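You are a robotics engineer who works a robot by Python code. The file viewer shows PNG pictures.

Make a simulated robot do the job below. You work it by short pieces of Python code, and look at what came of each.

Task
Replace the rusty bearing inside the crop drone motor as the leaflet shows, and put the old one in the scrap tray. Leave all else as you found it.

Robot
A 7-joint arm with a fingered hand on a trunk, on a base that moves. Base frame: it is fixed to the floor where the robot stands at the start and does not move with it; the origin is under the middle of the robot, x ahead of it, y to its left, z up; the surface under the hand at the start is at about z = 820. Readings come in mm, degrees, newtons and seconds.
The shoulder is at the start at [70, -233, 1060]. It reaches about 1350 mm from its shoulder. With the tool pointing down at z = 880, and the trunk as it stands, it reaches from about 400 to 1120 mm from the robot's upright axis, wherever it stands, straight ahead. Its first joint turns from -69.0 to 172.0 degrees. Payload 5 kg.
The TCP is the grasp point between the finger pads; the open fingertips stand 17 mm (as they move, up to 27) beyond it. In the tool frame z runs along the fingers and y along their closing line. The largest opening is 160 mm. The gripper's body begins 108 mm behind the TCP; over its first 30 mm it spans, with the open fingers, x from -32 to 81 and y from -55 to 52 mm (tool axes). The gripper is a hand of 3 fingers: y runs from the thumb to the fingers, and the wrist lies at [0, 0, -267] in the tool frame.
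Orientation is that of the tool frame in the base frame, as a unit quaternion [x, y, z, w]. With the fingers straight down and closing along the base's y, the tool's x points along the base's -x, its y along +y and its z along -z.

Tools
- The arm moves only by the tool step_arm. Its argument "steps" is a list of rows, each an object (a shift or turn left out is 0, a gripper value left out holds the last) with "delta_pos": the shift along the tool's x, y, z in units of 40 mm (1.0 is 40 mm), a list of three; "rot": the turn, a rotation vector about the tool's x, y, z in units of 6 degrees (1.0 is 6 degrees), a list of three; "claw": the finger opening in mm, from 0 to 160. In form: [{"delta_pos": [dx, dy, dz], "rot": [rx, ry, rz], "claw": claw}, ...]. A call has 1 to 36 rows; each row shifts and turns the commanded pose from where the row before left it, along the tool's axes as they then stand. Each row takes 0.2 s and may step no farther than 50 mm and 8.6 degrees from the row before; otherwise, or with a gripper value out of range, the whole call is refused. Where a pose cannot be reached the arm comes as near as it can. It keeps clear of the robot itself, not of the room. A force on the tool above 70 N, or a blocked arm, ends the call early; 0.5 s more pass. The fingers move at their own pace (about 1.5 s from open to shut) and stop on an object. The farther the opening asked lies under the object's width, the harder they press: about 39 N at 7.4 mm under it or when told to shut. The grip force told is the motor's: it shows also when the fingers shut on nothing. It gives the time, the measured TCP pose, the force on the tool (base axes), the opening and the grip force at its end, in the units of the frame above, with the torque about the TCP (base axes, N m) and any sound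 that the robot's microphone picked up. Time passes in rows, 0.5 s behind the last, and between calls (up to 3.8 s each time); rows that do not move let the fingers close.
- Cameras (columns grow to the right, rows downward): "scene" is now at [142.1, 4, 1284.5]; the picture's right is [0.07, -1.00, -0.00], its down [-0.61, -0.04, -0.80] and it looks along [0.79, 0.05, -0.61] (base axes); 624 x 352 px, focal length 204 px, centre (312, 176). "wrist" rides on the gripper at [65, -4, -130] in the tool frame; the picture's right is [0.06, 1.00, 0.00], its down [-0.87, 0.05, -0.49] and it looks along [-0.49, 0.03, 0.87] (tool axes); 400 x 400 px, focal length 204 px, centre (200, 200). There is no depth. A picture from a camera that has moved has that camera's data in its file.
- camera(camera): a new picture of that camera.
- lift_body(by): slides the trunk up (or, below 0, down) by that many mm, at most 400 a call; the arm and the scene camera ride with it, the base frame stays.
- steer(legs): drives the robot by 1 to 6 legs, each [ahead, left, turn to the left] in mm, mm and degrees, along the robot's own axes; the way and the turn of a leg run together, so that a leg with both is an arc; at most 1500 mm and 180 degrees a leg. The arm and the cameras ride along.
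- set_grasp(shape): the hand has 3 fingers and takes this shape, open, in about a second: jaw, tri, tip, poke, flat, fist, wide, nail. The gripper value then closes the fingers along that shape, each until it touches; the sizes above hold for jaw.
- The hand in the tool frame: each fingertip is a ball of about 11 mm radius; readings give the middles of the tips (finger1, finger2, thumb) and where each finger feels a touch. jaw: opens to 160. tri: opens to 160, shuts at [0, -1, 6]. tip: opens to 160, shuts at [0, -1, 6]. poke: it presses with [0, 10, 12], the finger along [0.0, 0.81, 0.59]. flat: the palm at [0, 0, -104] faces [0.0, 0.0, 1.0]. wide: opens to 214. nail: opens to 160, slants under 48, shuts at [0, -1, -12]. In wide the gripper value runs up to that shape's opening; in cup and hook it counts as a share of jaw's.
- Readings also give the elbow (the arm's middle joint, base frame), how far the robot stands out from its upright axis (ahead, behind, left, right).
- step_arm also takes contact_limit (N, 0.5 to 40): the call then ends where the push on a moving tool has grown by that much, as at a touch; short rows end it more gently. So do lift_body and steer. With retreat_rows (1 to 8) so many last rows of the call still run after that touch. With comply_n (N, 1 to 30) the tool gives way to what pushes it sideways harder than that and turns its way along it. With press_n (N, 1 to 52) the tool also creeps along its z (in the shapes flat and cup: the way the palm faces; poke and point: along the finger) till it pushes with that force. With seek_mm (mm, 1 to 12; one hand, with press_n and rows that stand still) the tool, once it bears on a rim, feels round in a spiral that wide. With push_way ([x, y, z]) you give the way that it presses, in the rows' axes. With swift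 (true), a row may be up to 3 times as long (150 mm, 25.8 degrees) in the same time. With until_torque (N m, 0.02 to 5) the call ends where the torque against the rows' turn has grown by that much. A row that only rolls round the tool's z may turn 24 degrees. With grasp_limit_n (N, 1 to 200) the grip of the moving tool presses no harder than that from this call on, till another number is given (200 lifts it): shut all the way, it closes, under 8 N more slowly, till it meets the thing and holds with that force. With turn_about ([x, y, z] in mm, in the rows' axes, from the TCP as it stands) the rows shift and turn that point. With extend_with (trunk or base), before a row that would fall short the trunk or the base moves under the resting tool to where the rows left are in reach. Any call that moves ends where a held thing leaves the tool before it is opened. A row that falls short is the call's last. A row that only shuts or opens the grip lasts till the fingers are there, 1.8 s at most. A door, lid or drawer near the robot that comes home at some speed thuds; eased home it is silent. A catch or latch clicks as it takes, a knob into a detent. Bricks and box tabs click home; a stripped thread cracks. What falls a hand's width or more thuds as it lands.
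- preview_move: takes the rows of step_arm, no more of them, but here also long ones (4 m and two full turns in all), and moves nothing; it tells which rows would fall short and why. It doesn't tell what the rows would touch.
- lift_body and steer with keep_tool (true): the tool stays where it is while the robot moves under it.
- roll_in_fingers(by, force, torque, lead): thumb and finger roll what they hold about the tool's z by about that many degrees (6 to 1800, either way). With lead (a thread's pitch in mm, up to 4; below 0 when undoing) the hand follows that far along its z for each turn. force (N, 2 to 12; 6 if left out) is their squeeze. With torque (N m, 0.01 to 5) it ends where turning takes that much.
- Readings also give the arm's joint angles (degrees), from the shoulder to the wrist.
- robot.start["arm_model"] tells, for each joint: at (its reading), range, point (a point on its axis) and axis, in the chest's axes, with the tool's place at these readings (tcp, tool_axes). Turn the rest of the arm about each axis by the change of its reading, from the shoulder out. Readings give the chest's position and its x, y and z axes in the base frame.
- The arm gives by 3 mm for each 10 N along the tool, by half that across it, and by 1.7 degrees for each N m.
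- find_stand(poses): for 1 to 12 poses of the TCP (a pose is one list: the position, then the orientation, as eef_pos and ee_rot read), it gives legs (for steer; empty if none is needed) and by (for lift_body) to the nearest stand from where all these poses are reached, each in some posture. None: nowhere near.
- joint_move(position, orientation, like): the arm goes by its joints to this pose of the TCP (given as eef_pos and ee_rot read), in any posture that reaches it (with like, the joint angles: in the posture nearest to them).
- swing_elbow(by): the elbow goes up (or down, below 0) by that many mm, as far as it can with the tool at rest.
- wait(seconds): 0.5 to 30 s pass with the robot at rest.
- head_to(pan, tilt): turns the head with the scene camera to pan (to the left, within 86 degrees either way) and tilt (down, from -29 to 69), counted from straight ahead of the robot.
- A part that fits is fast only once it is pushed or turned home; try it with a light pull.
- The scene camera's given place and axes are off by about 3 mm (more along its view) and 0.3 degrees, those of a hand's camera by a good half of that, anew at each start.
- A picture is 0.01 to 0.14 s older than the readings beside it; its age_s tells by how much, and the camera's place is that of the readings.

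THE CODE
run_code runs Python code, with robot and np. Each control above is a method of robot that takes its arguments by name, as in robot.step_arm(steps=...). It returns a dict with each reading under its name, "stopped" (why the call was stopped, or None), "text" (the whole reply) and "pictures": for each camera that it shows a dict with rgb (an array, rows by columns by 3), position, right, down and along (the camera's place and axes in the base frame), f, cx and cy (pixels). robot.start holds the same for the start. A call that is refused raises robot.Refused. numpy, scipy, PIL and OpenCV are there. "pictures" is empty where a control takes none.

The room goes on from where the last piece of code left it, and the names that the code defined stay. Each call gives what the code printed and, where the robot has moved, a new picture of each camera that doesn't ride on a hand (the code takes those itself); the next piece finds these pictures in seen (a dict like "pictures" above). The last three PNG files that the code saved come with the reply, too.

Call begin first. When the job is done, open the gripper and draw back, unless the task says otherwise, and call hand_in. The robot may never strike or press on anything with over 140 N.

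Request:
begin()

```text
The code runs in /workdir/runs/start0.
time_s: 0.0
eef_pos: [676.6, 149.9, 1121.7]
ee_rot: [0.001, 1.0, 0.0, 0.0]
contact_force: [0.2, -0.9, 0.0]
wrist_torque: [0.0, -0.02, -0.02]
opening: 159.9
finger_force: 0.1
shape: jaw
fingertips: [[15.3, 89.8, 6.8], [-14.8, 89.7, 7.2], [-0.1, -91.8, 5.4]]
joint angles: [136.2, 4.2, -104.2, 86.5, -83.7, 46.4, 79.0]
elbow: [467.2, -240.3, 1461.3]
trunk travel left (down, up): [-450.0, 490.0]
robot x, y, heading: [-1.8, -1.6, -0.1]
stands out: [737.0, 280.0, 280.0, 320.0]
chest position: [5.1, -1.2, 1059.2]
chest axes: [[1.0, 0.0, -0.0042], [0.0, 1.0, 0.0013], [0.0042, -0.0013, 1.0]]
head pan, tilt: [3.7, 37.1]
at 0 s; pictures: scene
```

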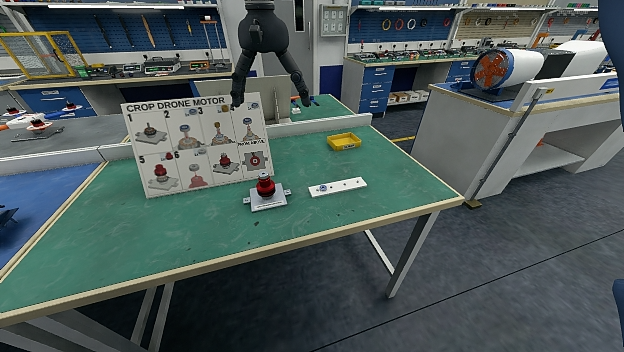

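```python
from PIL import Image
import json
print({k:v for k,v in robot.start.items() if k not in ('pictures','text')})
def save(p,name,scale=1,crop=None):
    im=Image.fromarray(np.asarray(p['rgb']).astype(np.uint8))
    if crop: im=im.crop(crop)
    if scale!=1: im=im.resize((int(im.width*scale),int(im.height*scale)),Image.LANCZOS)
    im.save(name)
r=robot.camera(camera='scene'); ps=r['pictures']['scene']
print({k:v for k,v in ps.items() if k!='rgb'})
save(ps,'s.png',4,(100,70,400,230))
r=robot.camera(camera='wrist'); pw=r['pictures']['wrist']
print({k:v for k,v in pw.items() if k!='rgb'})
save(pw,'w.png',2.5)
```

```text
{'stopped': None, 'time_s': 0.0, 'eef_pos': [676.6, 149.9, 1121.7], 'ee_rot': [0.001, 1.0, 0.0, 0.0], 'contact_force': [0.2, -0.9, 0.0], 'wrist_torque': [0.0, -0.02, -0.02], 'opening': 159.9, 'finger_force': 0.1, 'shape': 'jaw', 'fingertips': [[15.3, 89.8, 6.8], [-14.8, 89.7, 7.2], [-0.1, -91.8, 5.4]], 'joint angles': [136.2, 4.2, -104.2, 86.5, -83.7, 46.4, 79.0], 'elbow': [467.2, -240.3, 1461.3], 'trunk travel left (down, up)': [-450.0, 490.0], 'robot x, y, heading': [-1.8, -1.6, -0.1], 'stands out': [737.0, 280.0, 280.0, 320.0], 'chest position': [5.1, -1.2, 1059.2], 'chest axes': [[1.0, 0.0, -0.0042], [0.0, 1.0, 0.0013], [0.0042, -0.0013, 1.0]], 'head pan, tilt': [3.7, 37.1], 'arm_model': {'at': [136.25, 4.18, -104.24, 86.53, -83.67, 46.39, 79.02], 'range': [[-66.0, 170.0], [-23.0, 147.0], [-147.0, 147.0], [2.0, 144.0], [-84.0, 84.0], [-115.0, 115.0], [-172.0, 172.0]], 'point': [[65.6, -143.9, 1.0], [65.6, -231.8, 1.1], [181.2, -243.9, 123.0], [459.7, -235.7, 402.9], [598.8, 166.7, 398.3], [666.3, 153.6, 333.9], [666.7, 153.6, 278.9]], 'axis': [[0.0, -1.0, 0.0013], [0.7252, -0.0009, -0.6885], [0.6867, -0.0719, 0.7234], [-0.6906, 0.2463, 0.68], [0.6717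, -0.1302, 0.7293], [0.1904, 0.9817, -0.0002], [0.0075, -0.0016, -1.0]], 'slides': [False, False, False, False, False, False, False], 'tcp': [668.3, 153.2, 67.1], 'tool_axes': [[-1.0, -0.0001, -0.0075], [0.0, 1.0, -0.0016], [0.0075, -0.0016, -1.0]]}}
{'position': array([ 142.1,    4. , 1284.5]), 'right': array([ 0.0653, -0.9979, -0.0016]), 'down': array([-0.6053, -0.0384, -0.7951]), 'along': array([ 0.7933,  0.0529, -0.6065]), 'f': 204.0, 'cx': 312.0, 'cy': 176.0, 'age_s': 0.017}
{'position': array([ 610.9,  146.4, 1252.1]), 'right': array([-6.050e-02,  9.982e-01,  4.000e-04]), 'down': array([0.87  , 0.0526, 0.4903]), 'along': array([ 0.4894,  0.03  , -0.8715]), 'f': 203.7, 'cx': 200.0, 'cy': 200.0, 'age_s': 0.021}
at 0 s; pictures: s.png, w.png
```

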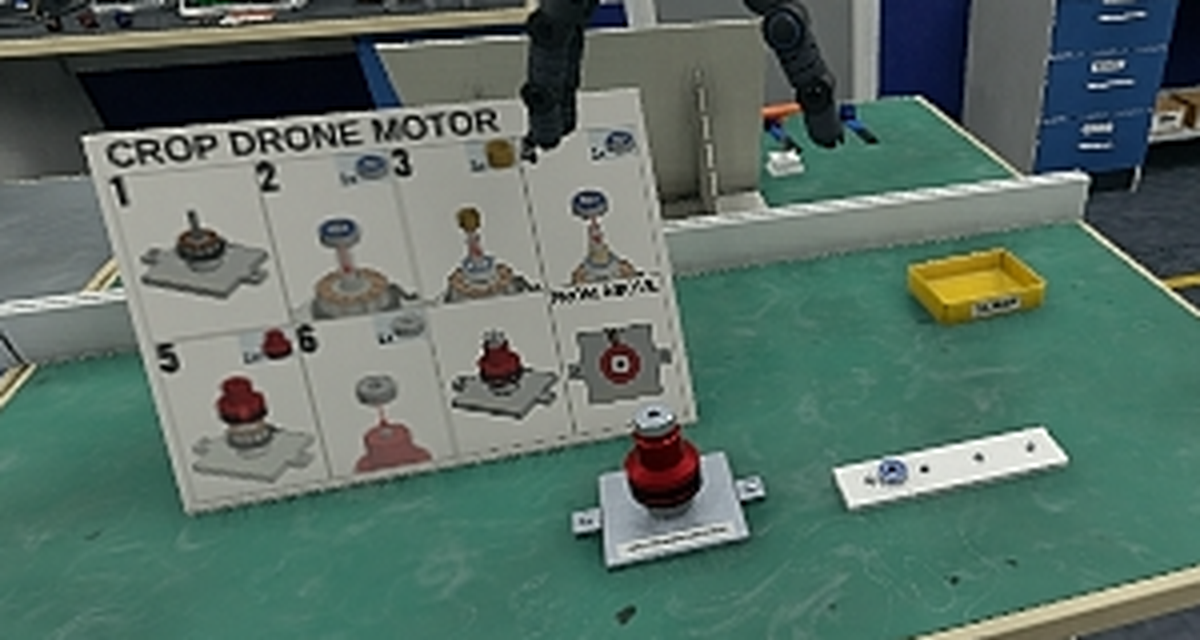

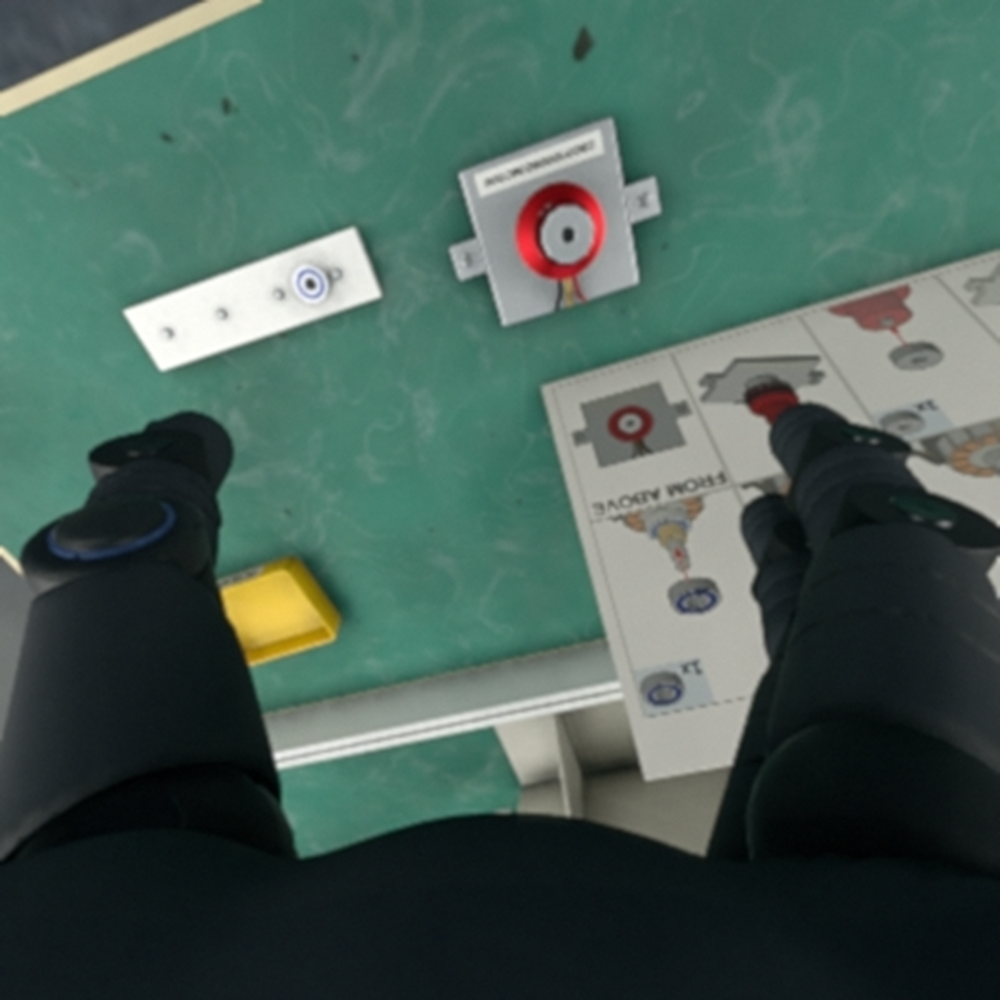

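```python
from scipy.spatial.transform import Rotation as Rot
import cv2
np.set_printoptions(precision=2,suppress=True)
def ray(p,u,v):
    d=np.array(p['along'])+np.array(p['right'])*(u-p['cx'])/p['f']+np.array(p['down'])*(v-p['cy'])/p['f']
    return np.array(p['position'],float),d/np.linalg.norm(d)
def onz(p,u,v,z):
    o,d=ray(p,u,v); return o+d*(z-o[2])/d[2]
def proj(p,X):
    d=np.array(X,float)-p['position']; z=d@p['along']
    return np.array([p['cx']+p['f']*(d@p['right'])/z,p['cy']+p['f']*(d@p['down'])/z])
def tri(obs):
    A=np.zeros((3,3));b=np.zeros(3)
    for p,u,v in obs:
        o,d=ray(p,u,v);M=np.eye(3)-np.outer(d,d);A+=M;b+=M@o
    X=np.linalg.solve(A,b)
    return X,[np.round(proj(p,X)-[u,v],1) for p,u,v in obs]
def S(x,y): return (100+x/4,70+y/4)
def W(x,y): return (x/2.5,y/2.5)
for n,a,b in [('motor top',(655,415),(568,234)),('new bearing',(892,469),(311,284)),('strip c1',(848,507),(356,228)),('strip c2',(1068,461),(124,311)),('leaf BR',(697,420),(542,386)),('leaf TR',(638,89),(646,779)),('plate',(610,566),(611,119)),('plate2',(748,534),(460,171))]:
    print(n,tri([(ps,*S(*a)),(pw,*W(*b))]))
print(onz(ps,*S(190,512),820), onz(ps,*S(975,290),830))
```

```text
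motor top (array([619.62, 183.36, 920.61]), [array([-1.1,  0. ]), array([-2.1,  0.5])])
new bearing (array([666.75,   4.12, 836.08]), [array([-0.7,  0.3]), array([-1.3,  0.4])])
strip c1 (array([627.32,  38.87, 827.41]), [array([-0.7,  0.3]), array([-1.3,  0.4])])
strip c2 (array([ 696.79, -148.79,  827.57]), [array([-0.5,  0.4]), array([-1.2,  0.3])])
leaf BR (array([737.18, 187.31, 826.89]), [array([-0.8,  0.1]), array([-1.3,  0.3])])
leaf TR (array([ 874.39,  239.36, 1084.83]), [array([-0.8, -0.1]), array([-2.,  0.])])
plate (array([552.05, 214.38, 827.98]), [array([-1.2,  0. ]), array([-2.1,  0.6])])
plate2 (array([587.67, 114.55, 831.79]), [array([-0.9,  0.2]), array([-1.6,  0.4])])
[596.12 577.73 820.  ] [1003.85  -87.73  830.  ]
at 0 s; pictures: none, as the robot has not moved
```

```python
R0=Rot.from_quat([0,1,0,0])
last=robot.start
def ori(yaw=0,tilt=0,roll=0):
    # tilt>0: fingers point forward (along yawed x)
    return Rot.from_euler('z',yaw,degrees=True)*Rot.from_euler('y',-tilt,degrees=True)*Rot.from_euler('x',roll,degrees=True)*R0
def upd(r):
    global last
    if 'eef_pos' in r: last=r
    return r
def pose(): return np.array(last['eef_pos'],float),Rot.from_quat(last['ee_rot'])
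def mkrows(p0,r0,p1,r1,step=40,astep=7,claw=None,n=None):
    p1=np.array(p1,float)
    rv=(r0.inv()*r1).as_rotvec()
    if n is None: n=max(1,int(np.ceil(np.linalg.norm(p1-p0)/step)),int(np.ceil(np.degrees(np.linalg.norm(rv))/astep)))
    rows=[];r=r0
    for i in range(n):
        row={'delta_pos':(r.inv().apply((p1-p0)/n)/40).tolist(),'rot':(np.degrees(rv)/n/6).tolist()}
        if claw is not None: row['claw']=claw
        rows.append(row); r=r*Rot.from_rotvec(rv/n)
    return rows
def show(r,keys=('eef_pos','contact_force','wrist_torque','opening','finger_force','stopped')):
    print({k:r.get(k) for k in keys})
def go(p,r=None,step=40,astep=7,claw=None,quiet=False,**kw):
    p0,r0=pose()
    if r is None: r=r0
    rows=mkrows(p0,r0,p,r,step,astep,claw)
    for i in range(0,len(rows),36):
        res=upd(robot.step_arm(steps=rows[i:i+36],**kw))
        if res['stopped']: break
    if not quiet: show(res)
    return res
def prev(p,r):
    p0,r0=pose()
    print(robot.preview_move(steps=mkrows(p0,r0,p,r))['text'])
def cam(n='wrist'):
    return robot.camera(camera=n)['pictures'][n]
prev([600,360,1100],ori(20,15))
prev([620,183,900],ori(20,0))
prev([667,4,840],ori(20,0))
prev([1000,-88,870],ori(20,0))
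```

```text
every row is in reach
fingertips at the last pose, as now bent (base frame): [[557.0, 442.0, 1089.0], [584.0, 452.0, 1097.0], [632.0, 275.0, 1095.0]]
every row is in reach
fingertips at the last pose, as now bent (base frame): [[575.0, 264.0, 893.0], [603.0, 274.0, 893.0], [652.0, 98.0, 895.0]]
every row is in reach
fingertips at the last pose, as now bent (base frame): [[622.0, 85.0, 833.0], [650.0, 95.0, 833.0], [699.0, -81.0, 835.0]]
every row is in reach
fingertips at the last pose, as now bent (base frame): [[955.0, -7.0, 863.0], [984.0, 4.0, 863.0], [1032.0, -172.0, 865.0]]
at 0 s; pictures: scene
```

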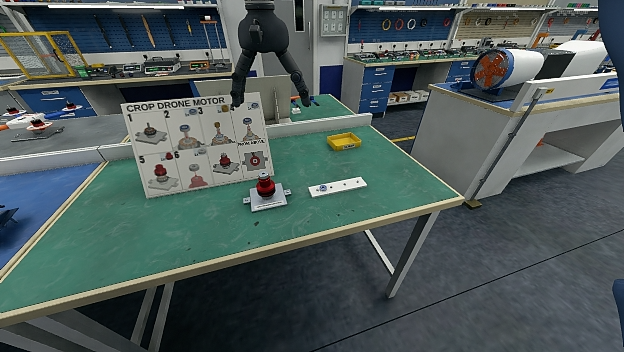

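```python
CAMT=np.array([65,-4,-130.])
def tcp_for_cam(c,r): return np.array(c,float)-r.apply(CAMT)
LC=np.array([735,408,956.]);LN=np.array([-0.817,-0.297,0.494]);LH=np.array([-0.34,0.94,0]);LU=np.array([0.462,0.175,0.87])
r=ori(20,40); p=tcp_for_cam(LC+270*LN+30*LU,r); print(p)
prev(p,r)
res=go(p,r)
print(res['text'])
pl=cam(); Image.fromarray(pl['rgb']).rotate(180).resize((1200,1200),Image.LANCZOS).save('w.png')
```

```text
[ 652.21  382.43 1057.68]
every row is in reach
fingertips at the last pose, as now bent (base frame): [[614.0, 466.0, 1043.0], [636.0, 474.0, 1062.0], [686.0, 299.0, 1054.0]]
{'eef_pos': [649.3, 385.0, 1056.2], 'contact_force': [0.4, 0.3, 0.3], 'wrist_torque': [0.01, 0.02, 0.02], 'opening': 160.0, 'finger_force': 0.0, 'stopped': None}
time_s: 2.7
eef_pos: [649.3, 385.0, 1056.2]
ee_rot: [-0.165, 0.925, 0.061, 0.336]
contact_force: [0.4, 0.3, 0.3]
wrist_torque: [0.01, 0.02, 0.02]
opening: 160.0
finger_force: 0.0
shape: jaw
fingertips: [[15.8, 90.9, 5.7], [-14.9, 89.5, 5.9], [-0.1, -91.8, 5.4]]
joint angles: [140.3, -10.2, -102.5, 100.4, -61.4, 4.3, 96.3]
elbow: [426.0, -95.2, 1476.6]
joints allow a turn about the tool's z of: [80.0, -80.0]
trunk travel left (down, up): [-450.0, 490.0]
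robot x, y, heading: [-1.8, -1.6, -0.1]
stands out: [704.0, 280.0, 492.0, 314.0]
chest position: [3.6, -0.1, 1060.0]
chest axes: [[1.0, 0.0001, -0.0035], [-0.0001, 1.0, 0.0001], [0.0035, -0.0001, 1.0]]
head pan, tilt: [3.7, 37.1]
at 3 s; pictures: scene, w.png
```

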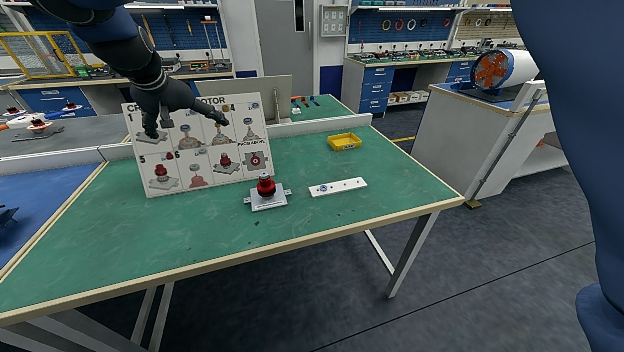

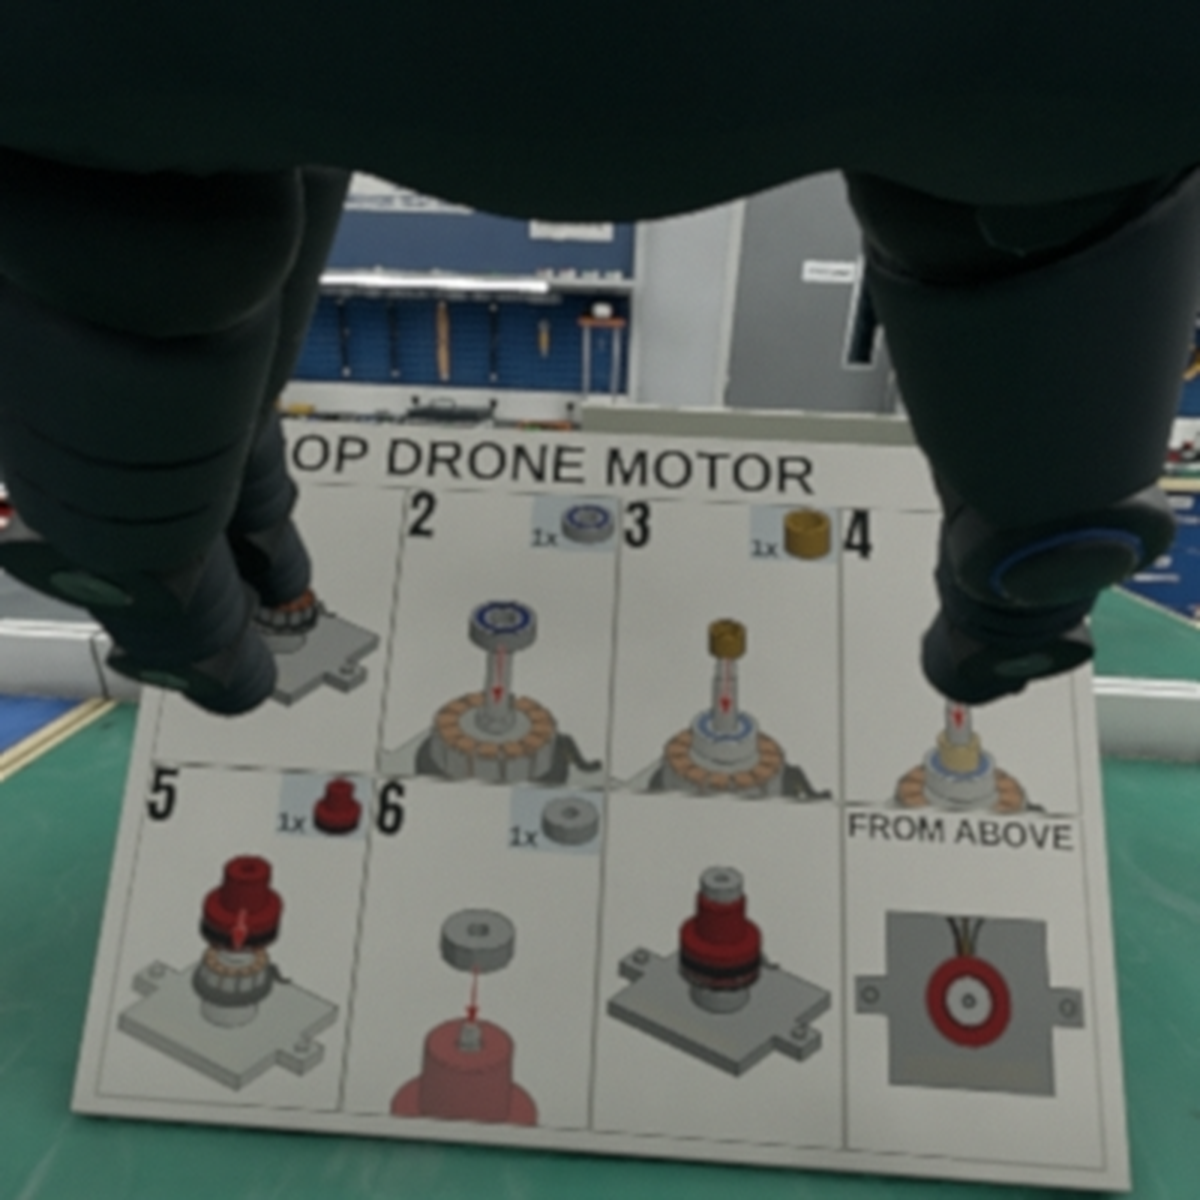

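```python
ims=[]
for off,up in [(110,70),(-110,70)]:
    r=ori(20,35); p=tcp_for_cam(LC+215*LN+up*LU+off*LH,r); print(p,(p-LC)@LN)
    go(p,r)
    q=cam(); ims.append(q)
for i,q in enumerate(ims):
    Image.fromarray(q['rgb']).rotate(180).crop((40,130,360,400)).resize((1280,1080),Image.LANCZOS).save(f'l{i}.png')
```

```text
[ 673.02  507.27 1053.9 ] 69.52013430359887
{'eef_pos': [671.4, 488.0, 1053.9], 'contact_force': [-0.8, -0.7, 1.2], 'wrist_torque': [0.02, -0.03, 0.0], 'opening': 160.0, 'finger_force': 0.0, 'stopped': None}
[ 747.82  300.47 1053.9 ] 69.82813430359889
{'eef_pos': [747.9, 300.6, 1053.4], 'contact_force': [0.5, 0.2, 0.2], 'wrist_torque': [-0.04, -0.01, 0.0], 'opening': 160.0, 'finger_force': 0.2, 'stopped': None}
at 6 s; pictures: scene, l0.png, l1.png
```

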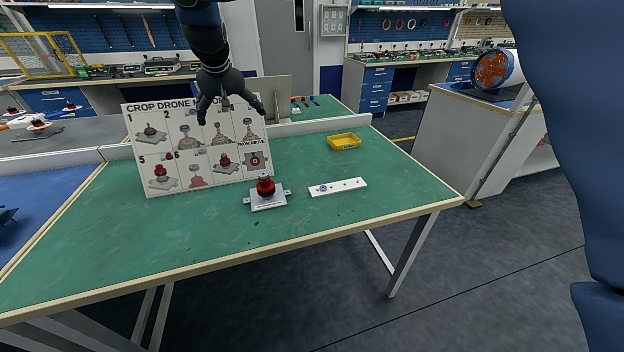

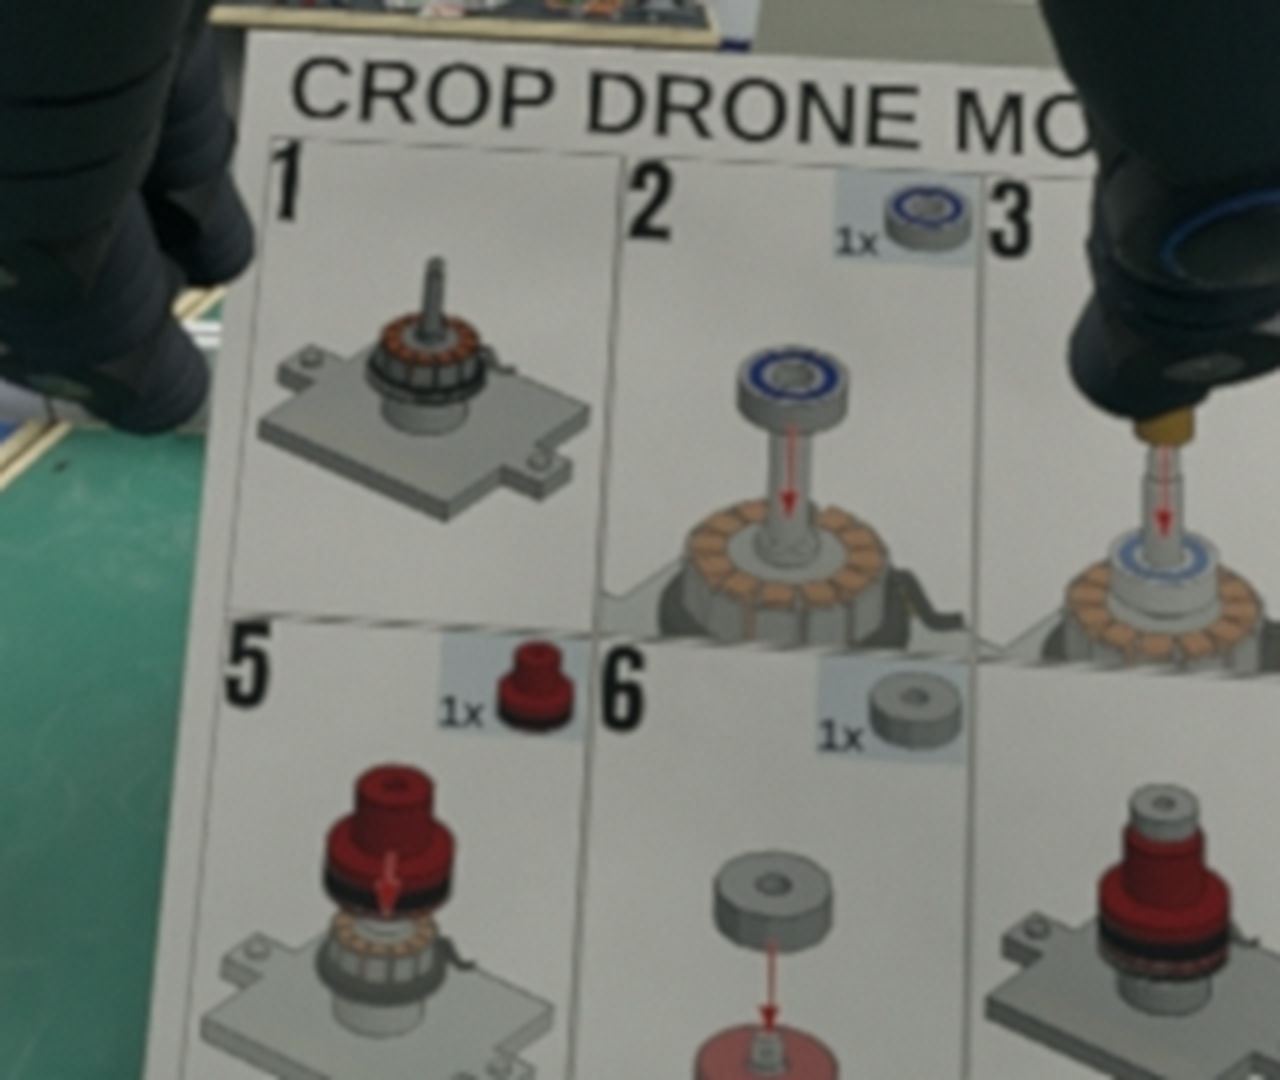

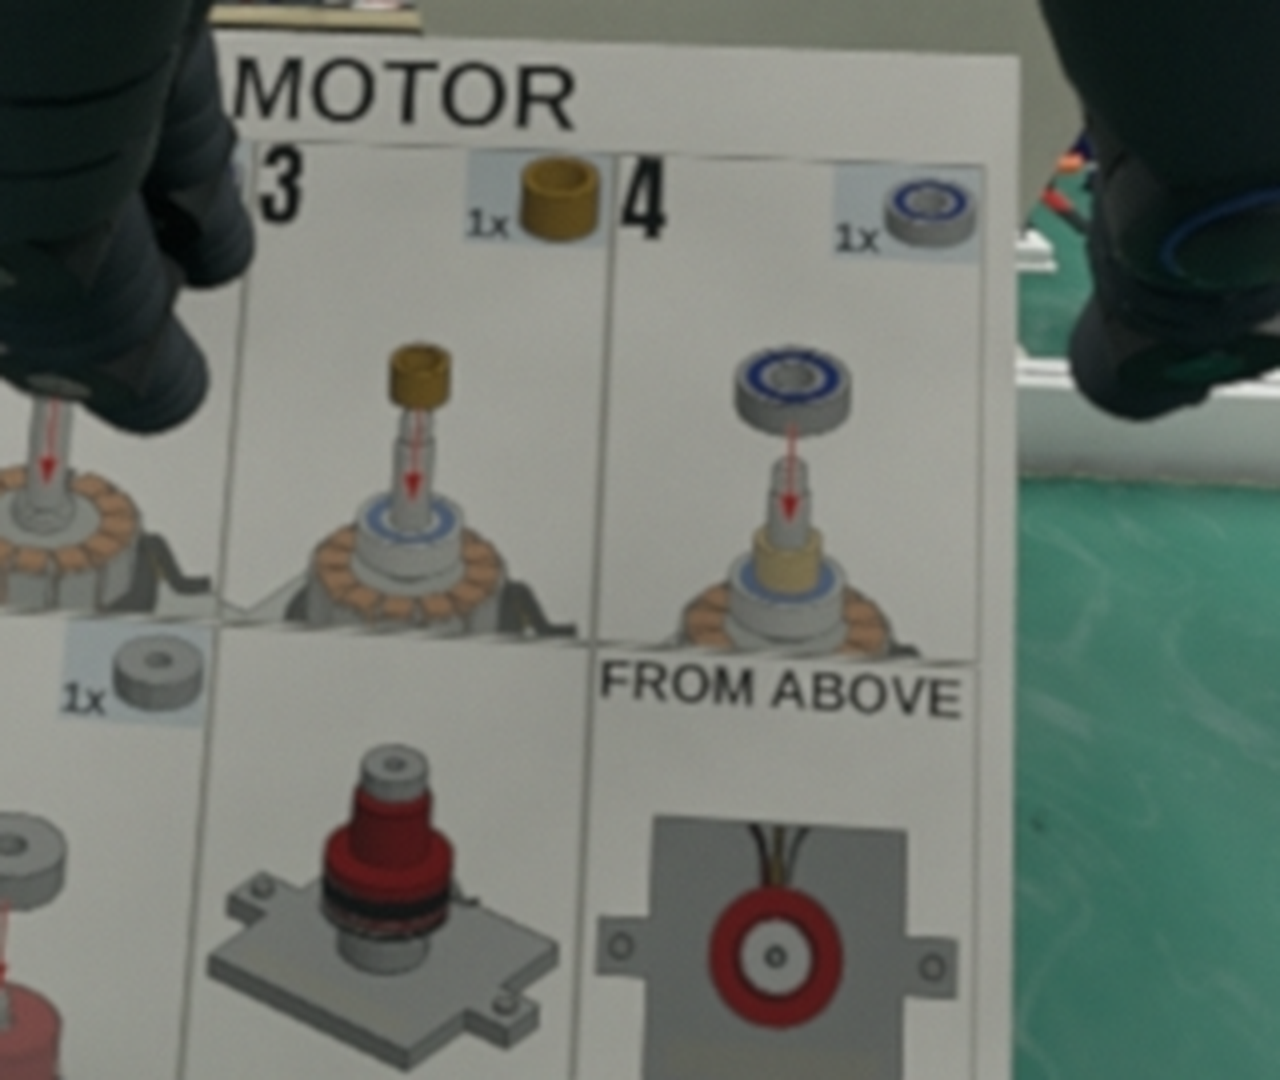

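```python
go([660,220,1080],ori(20,10))
res=go([620,183,980],ori(20,0)); print(res['text'])
m1=cam(); save(m1,'m1.png',3)
go([665,-50,930],ori(20,0))
s1=cam(); save(s1,'s1.png',3)
```

```text
{'eef_pos': [661.4, 223.4, 1082.5], 'contact_force': [-0.4, 0.8, 0.6], 'wrist_torque': [-0.03, 0.01, 0.0], 'opening': 160.0, 'finger_force': 0.1, 'stopped': None}
{'eef_pos': [618.8, 179.3, 978.9], 'contact_force': [0.7, -0.2, -0.2], 'wrist_torque': [0.03, 0.01, -0.04], 'opening': 160.0, 'finger_force': 0.1, 'stopped': None}
time_s: 9.3
eef_pos: [618.8, 179.3, 978.9]
ee_rot: [-0.175, 0.985, -0.001, -0.001]
contact_force: [0.7, -0.2, -0.2]
wrist_torque: [0.03, 0.01, -0.04]
opening: 160.0
finger_force: 0.1
shape: jaw
fingertips: [[15.8, 90.9, 5.7], [-14.9, 89.5, 5.9], [-0.1, -91.8, 5.4]]
joint angles: [131.1, 4.2, -105.5, 102.1, -68.7, 37.4, 79.2]
elbow: [501.5, -237.7, 1422.3]
joints allow a turn about the tool's z of: [90.0, -270.0]
trunk travel left (down, up): [-450.0, 490.0]
robot x, y, heading: [-1.8, -1.6, -0.1]
stands out: [678.0, 280.0, 285.0, 320.0]
chest position: [4.8, -1.1, 1060.6]
chest axes: [[1.0, 0.0, -0.0042], [0.0, 1.0, 0.0013], [0.0042, -0.0013, 1.0]]
head pan, tilt: [3.7, 37.1]
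{'eef_pos': [665.1, -52.2, 931.2], 'contact_force': [-0.8, 0.2, 0.5], 'wrist_torque': [0.02, 0.03, 0.01], 'opening': 160.0, 'finger_force': 0.1, 'stopped': None}
at 11 s; pictures: scene, m1.png, s1.png
```

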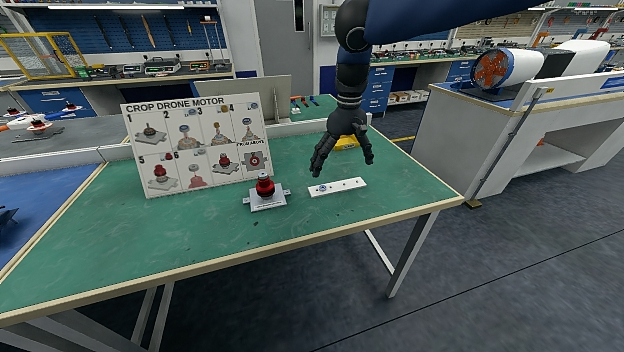

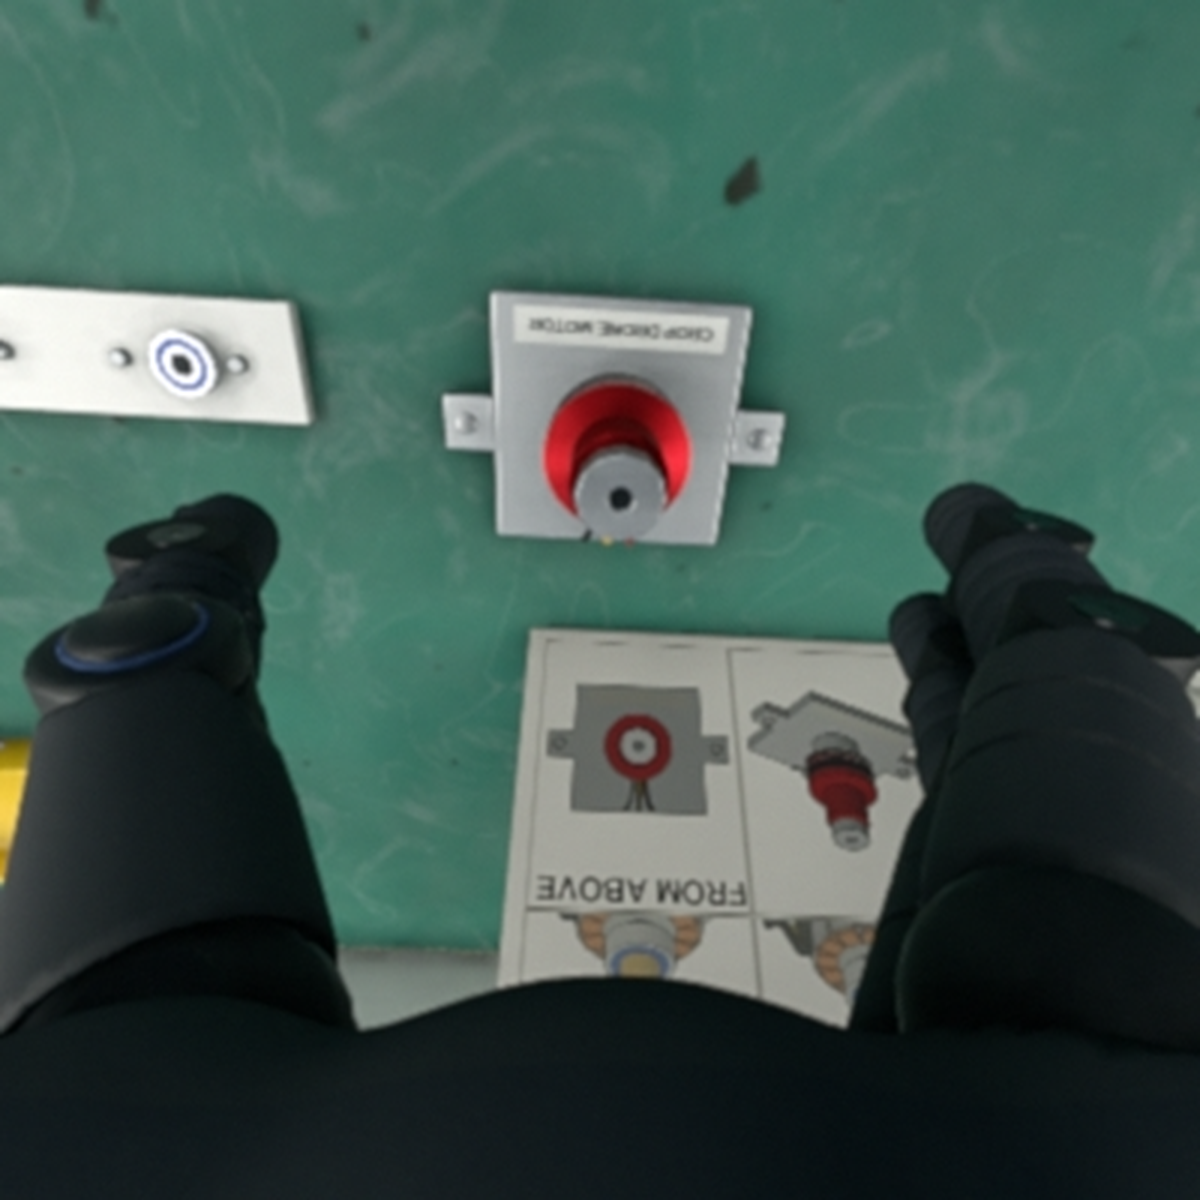

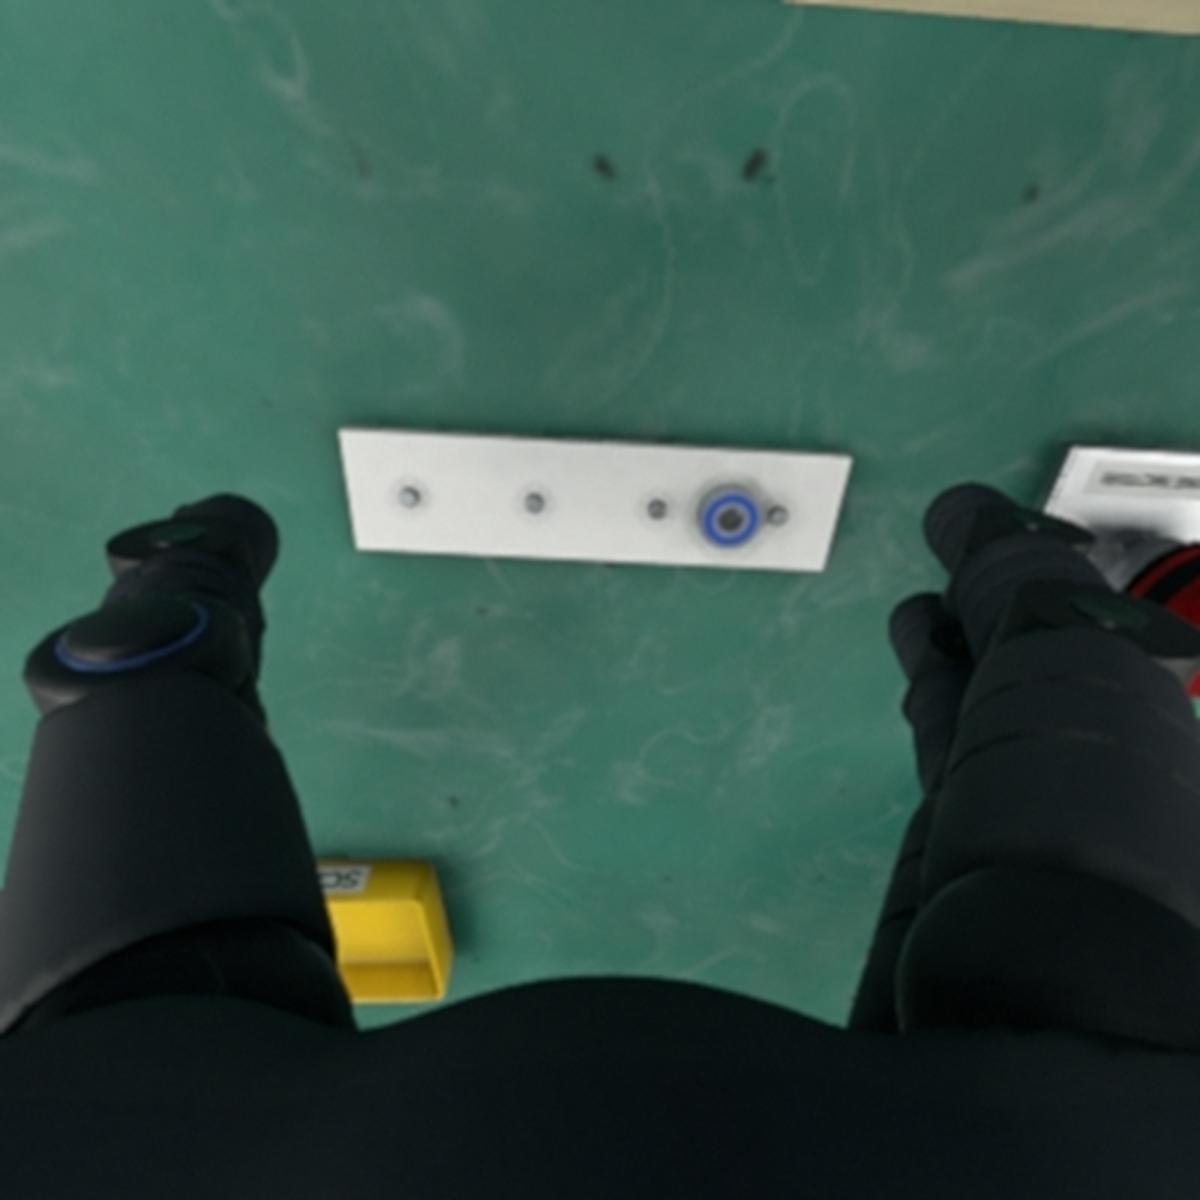

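```python
def look(target,yaw,tilt,dist,vpix=150):
    r=ori(yaw,tilt)
    al=r.apply([-0.49,0.03,0.87]);dn=r.apply([-0.87,0.05,-0.49])
    d=al+dn*(vpix-200)/204; d/=np.linalg.norm(d)
    return tcp_for_cam(np.array(target)-d*dist,r),r
def settle(t=0.5):
    return upd(robot.wait(seconds=t))
p,r=look([667,4,835],20,40,190,140); print(p)
prev(p,r)
p2,r2=look([620,183,880],20,45,200,140); print(p2)
prev(p2,r2)
```

```text
[649.33  -1.15 891.53]
every row is in reach
fingertips at the last pose, as now bent (base frame): [[613.0, 83.0, 875.0], [635.0, 91.0, 895.0], [685.0, -84.0, 888.0]]
[589.84 173.15 940.01]
every row is in reach
fingertips at the last pose, as now bent (base frame): [[555.0, 258.0, 922.0], [575.0, 266.0, 943.0], [626.0, 91.0, 935.0]]
at 11 s; pictures: scene
```

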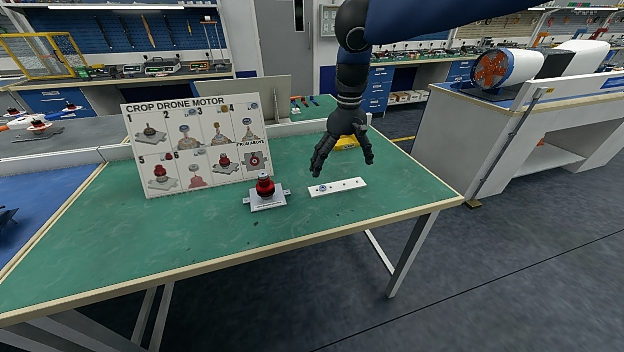

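```python
p,r=look([677,-24,835],20,40,180,140)
go(p,r); show(settle())
s2=cam(); Image.fromarray(s2['rgb']).crop((60,70,340,210)).rotate(180).resize((1400,700),Image.LANCZOS).save('s2.png')
go(p+[-30,0,90],r)
go(p2+[0,0,50],r2); go(p2,r2); show(settle())
m2=cam(); Image.fromarray(m2['rgb']).crop((110,50,290,230)).rotate(180).resize((1080,1080),Image.LANCZOS).save('m2.png')
```

```text
{'eef_pos': [668.4, -23.6, 886.1], 'contact_force': [-0.7, -0.9, -0.5], 'wrist_torque': [-0.03, -0.01, 0.0], 'opening': 160.0, 'finger_force': 0.1, 'stopped': None}
{'eef_pos': [668.6, -24.5, 885.1], 'contact_force': [0.3, -0.2, 0.1], 'wrist_torque': [0.03, -0.02, 0.04], 'opening': 160.0, 'finger_force': 0.0, 'stopped': None}
{'eef_pos': [637.7, -25.8, 975.9], 'contact_force': [-0.9, 0.4, 0.6], 'wrist_torque': [-0.02, 0.01, -0.02], 'opening': 160.0, 'finger_force': 0.1, 'stopped': None}
{'eef_pos': [588.6, 171.2, 991.8], 'contact_force': [-0.1, -0.4, -1.2], 'wrist_torque': [0.03, -0.01, -0.01], 'opening': 160.0, 'finger_force': 0.0, 'stopped': None}
{'eef_pos': [589.4, 176.1, 940.1], 'contact_force': [0.2, -0.4, 0.8], 'wrist_torque': [0.05, -0.05, 0.0], 'opening': 160.0, 'finger_force': 0.0, 'stopped': None}
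{'eef_pos': [590.9, 175.1, 939.9], 'contact_force': [-0.1, -0.2, 0.2], 'wrist_torque': [-0.02, 0.0, 0.0], 'opening': 160.0, 'finger_force': 0.0, 'stopped': None}
at 17 s; pictures: scene, s2.png, m2.png
```

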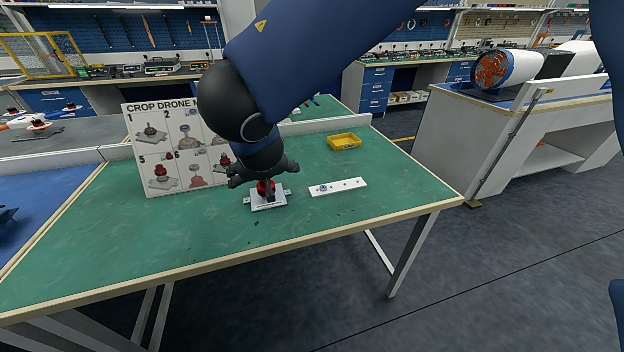

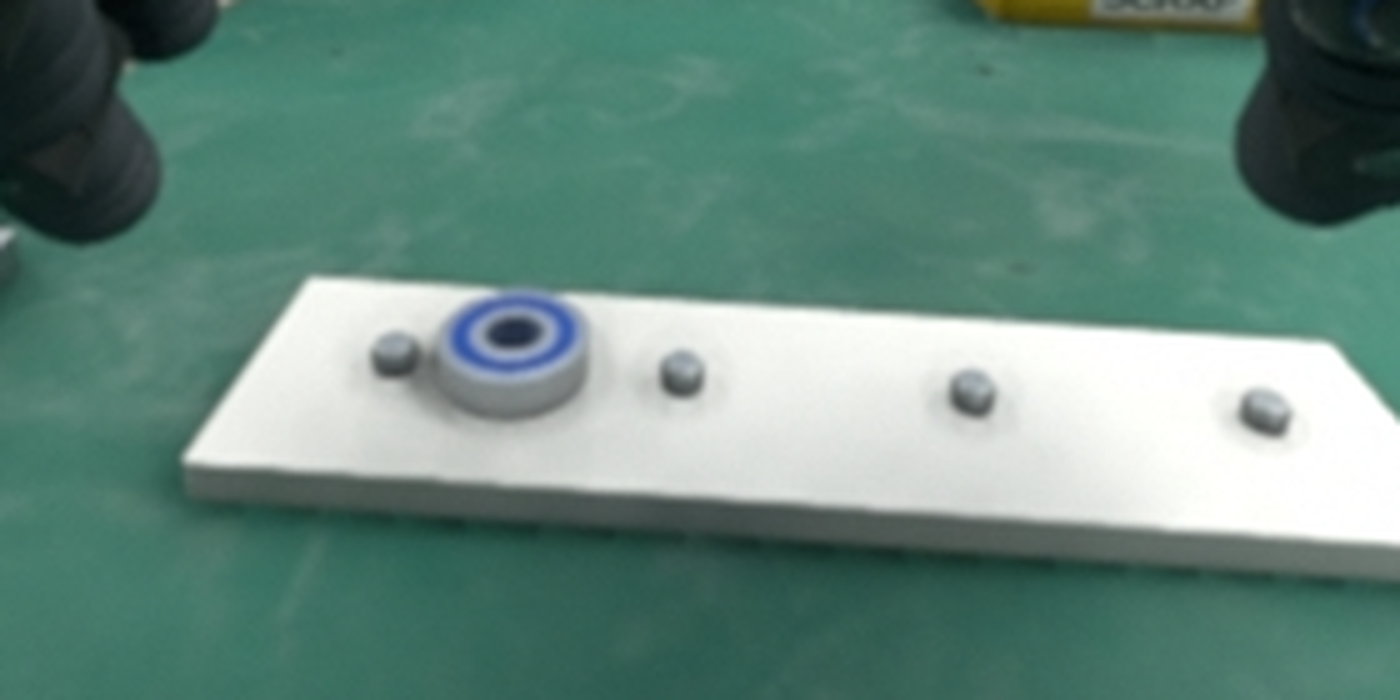

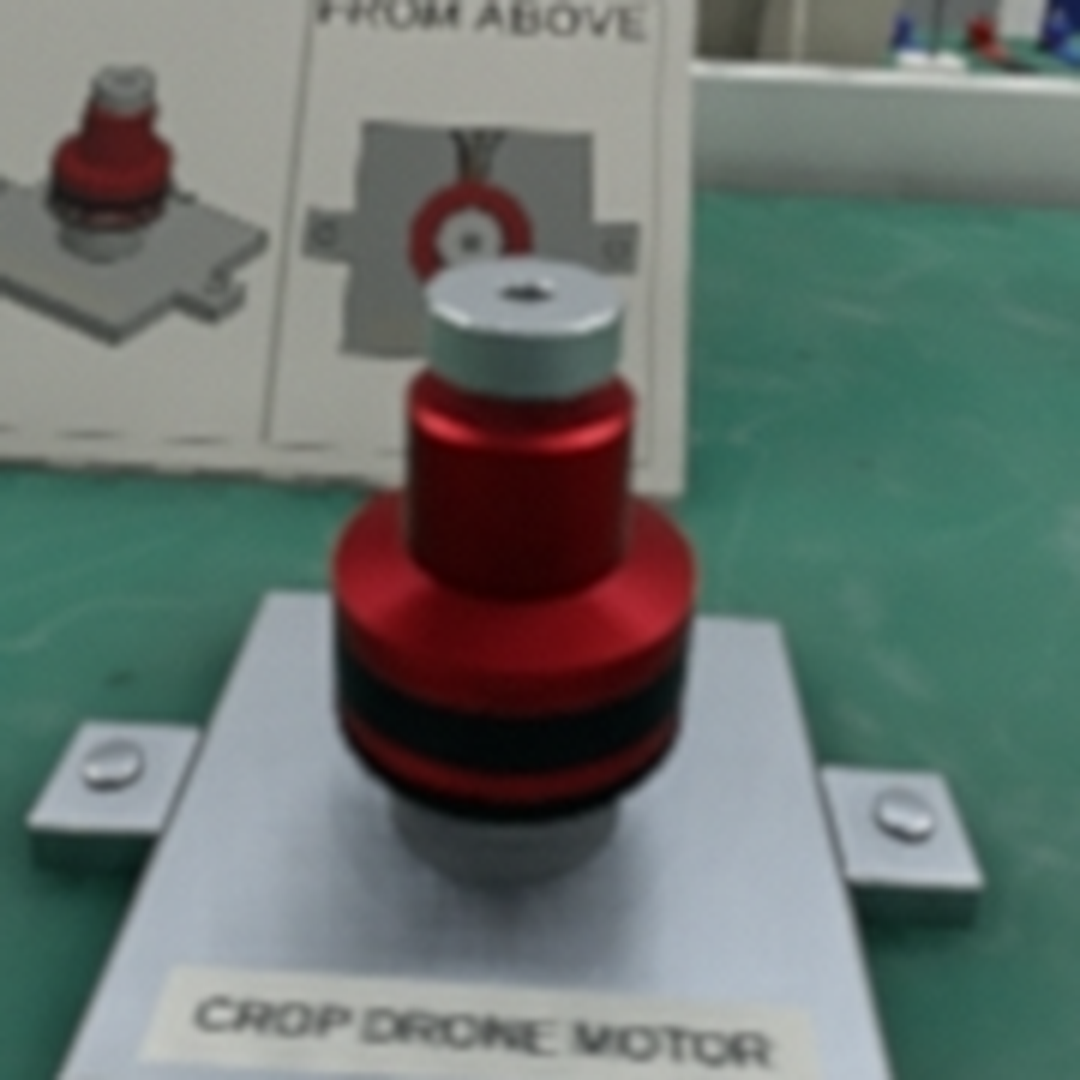

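```python
def goto(p,r=None,tol=0.3,n=2,step=40,quiet=False,**kw):
    if r is None: r=pose()[1]
    res=go(p,r,step=step,quiet=True,**kw)
    if res['stopped']: show(res); return res
    res=settle()
    for i in range(n):
        p0,r0=pose()
        e=np.linalg.norm(p0-p); a=np.degrees((r0.inv()*r).magnitude())
        if e<tol and a<0.2: break
        res=go(p,r,quiet=True,**kw)
        if res['stopped']: break
        res=settle()
    if not quiet:
        p0,r0=pose(); print('at',p0,'err',p0-p,'ang',np.degrees((r0*r.inv()).as_rotvec()),'F',res['contact_force'],'open',res['opening'],res['finger_force'],'J',res['joint angles'])
    return res
def shot(n='wrist'):
    q=cam(n); q['tcp'],q['R']=pose(); return q
views=[]
go([600,176,990],ori(20,25))
for yaw in (20,65,110,-25,-70):
    prev([620,183,960],ori(yaw,0))
```

```text
{'eef_pos': [599.7, 176.5, 989.6], 'contact_force': [0.7, -0.6, 0.2], 'wrist_torque': [0.0, -0.02, 0.02], 'opening': 160.0, 'finger_force': 0.0, 'stopped': None}
every row is in reach
fingertips at the last pose, as now bent (base frame): [[574.0, 262.0, 953.0], [603.0, 272.0, 953.0], [650.0, 96.0, 953.0]]
every row is in reach
fingertips at the last pose, as now bent (base frame): [[531.0, 207.0, 953.0], [544.0, 234.0, 953.0], [703.0, 143.0, 954.0]]
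every row is in reach
fingertips at the last pose, as now bent (base frame): [[539.0, 138.0, 952.0], [529.0, 166.0, 952.0], [705.0, 214.0, 954.0]]
every row is in reach
fingertips at the last pose, as now bent (base frame): [[644.0, 270.0, 953.0], [671.0, 258.0, 953.0], [580.0, 99.0, 953.0]]
every row is in reach
fingertips at the last pose, as now bent (base frame): [[699.0, 227.0, 953.0], [709.0, 199.0, 953.0], [533.0, 151.0, 953.0]]
at 18 s; pictures: scene
```

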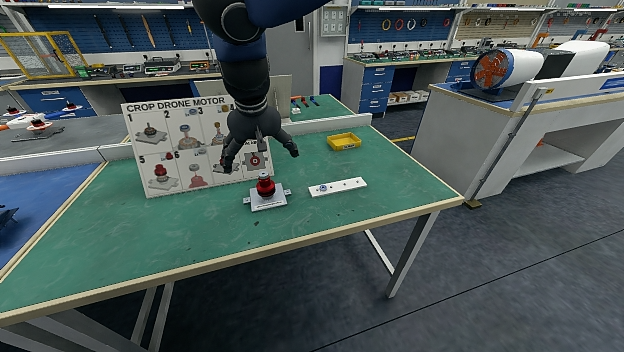

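```python
for yaw,z in ((20,950),(100,950),(60,950),(-20,950),(-60,950),(20,950)):
    goto([620,183,z],ori(yaw,0))
    views.append(shot())
def sheet(ps_,pts,half=30,scale=6,name='sheet.png',cols=3):
    ims=[]
    for q,X in zip(ps_,pts):
        u,v=proj(q,X);u=int(round(u));v=int(round(v))
        ims.append(Image.fromarray(q['rgb']).crop((u-half,v-half,u+half,v+half)).resize((2*half*scale,)*2,Image.BICUBIC))
    w=2*half*scale;rows=(len(ims)+cols-1)//cols
    S_=Image.new('RGB',(w*cols,w*rows))
    for i,im in enumerate(ims): S_.paste(im,((i%cols)*w,(i//cols)*w))
    S_.save(name)
sheet(views,[[620,183,920]]*6,half=35)
```

```text
at [619.2 185.  948.4] err [-0.8  2.  -1.6] ang [ 0.02 -0.11 -0.08] F [0.1, 0.1, 0.6] open 160.0 0.0 J [130.3, 3.4, -107.5, 103.4, -65.5, 35.3, 81.6]
at [622.2 183.5 950. ] err [2.2 0.5 0. ] ang [-0.09  0.07 -0.02] F [-0.8, 0.1, 0.7] open 160.0 0.1 J [137.9, 0.8, -116.8, 104.3, -52.5, 40.2, 5.7]
at [620.7 184.4 950. ] err [0.7 1.4 0. ] ang [-0.24 -0.27  0.  ] F [0.1, -0.6, -0.1] open 160.0 0.1 J [134.1, 2.3, -111.9, 104.0, -59.5, 37.5, 43.4]
at [619.6 184.5 950.4] err [-0.4  1.5  0.4] ang [0.15 0.21 0.08] F [-0.5, 0.3, -1.0] open 160.0 0.0 J [128.3, 3.9, -105.0, 102.7, -69.0, 34.5, 120.2]
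at [618.7 182.2 948.7] err [-1.3 -0.8 -1.3] ang [ 0.   0.  -0.1] F [1.2, -0.3, -0.4] open 160.0 0.0 J [127.0, 4.2, -103.6, 102.7, -71.0, 33.4, 159.8]
at [621.  182.4 952.2] err [ 1.  -0.6  2.2] ang [-0.02  0.11 -0.08] F [-0.6, 0.9, -0.3] open 160.0 0.0 J [134.2, 2.3, -112.3, 103.7, -59.2, 38.2, 83.2]
at 47 s; pictures: scene, sheet.png
```

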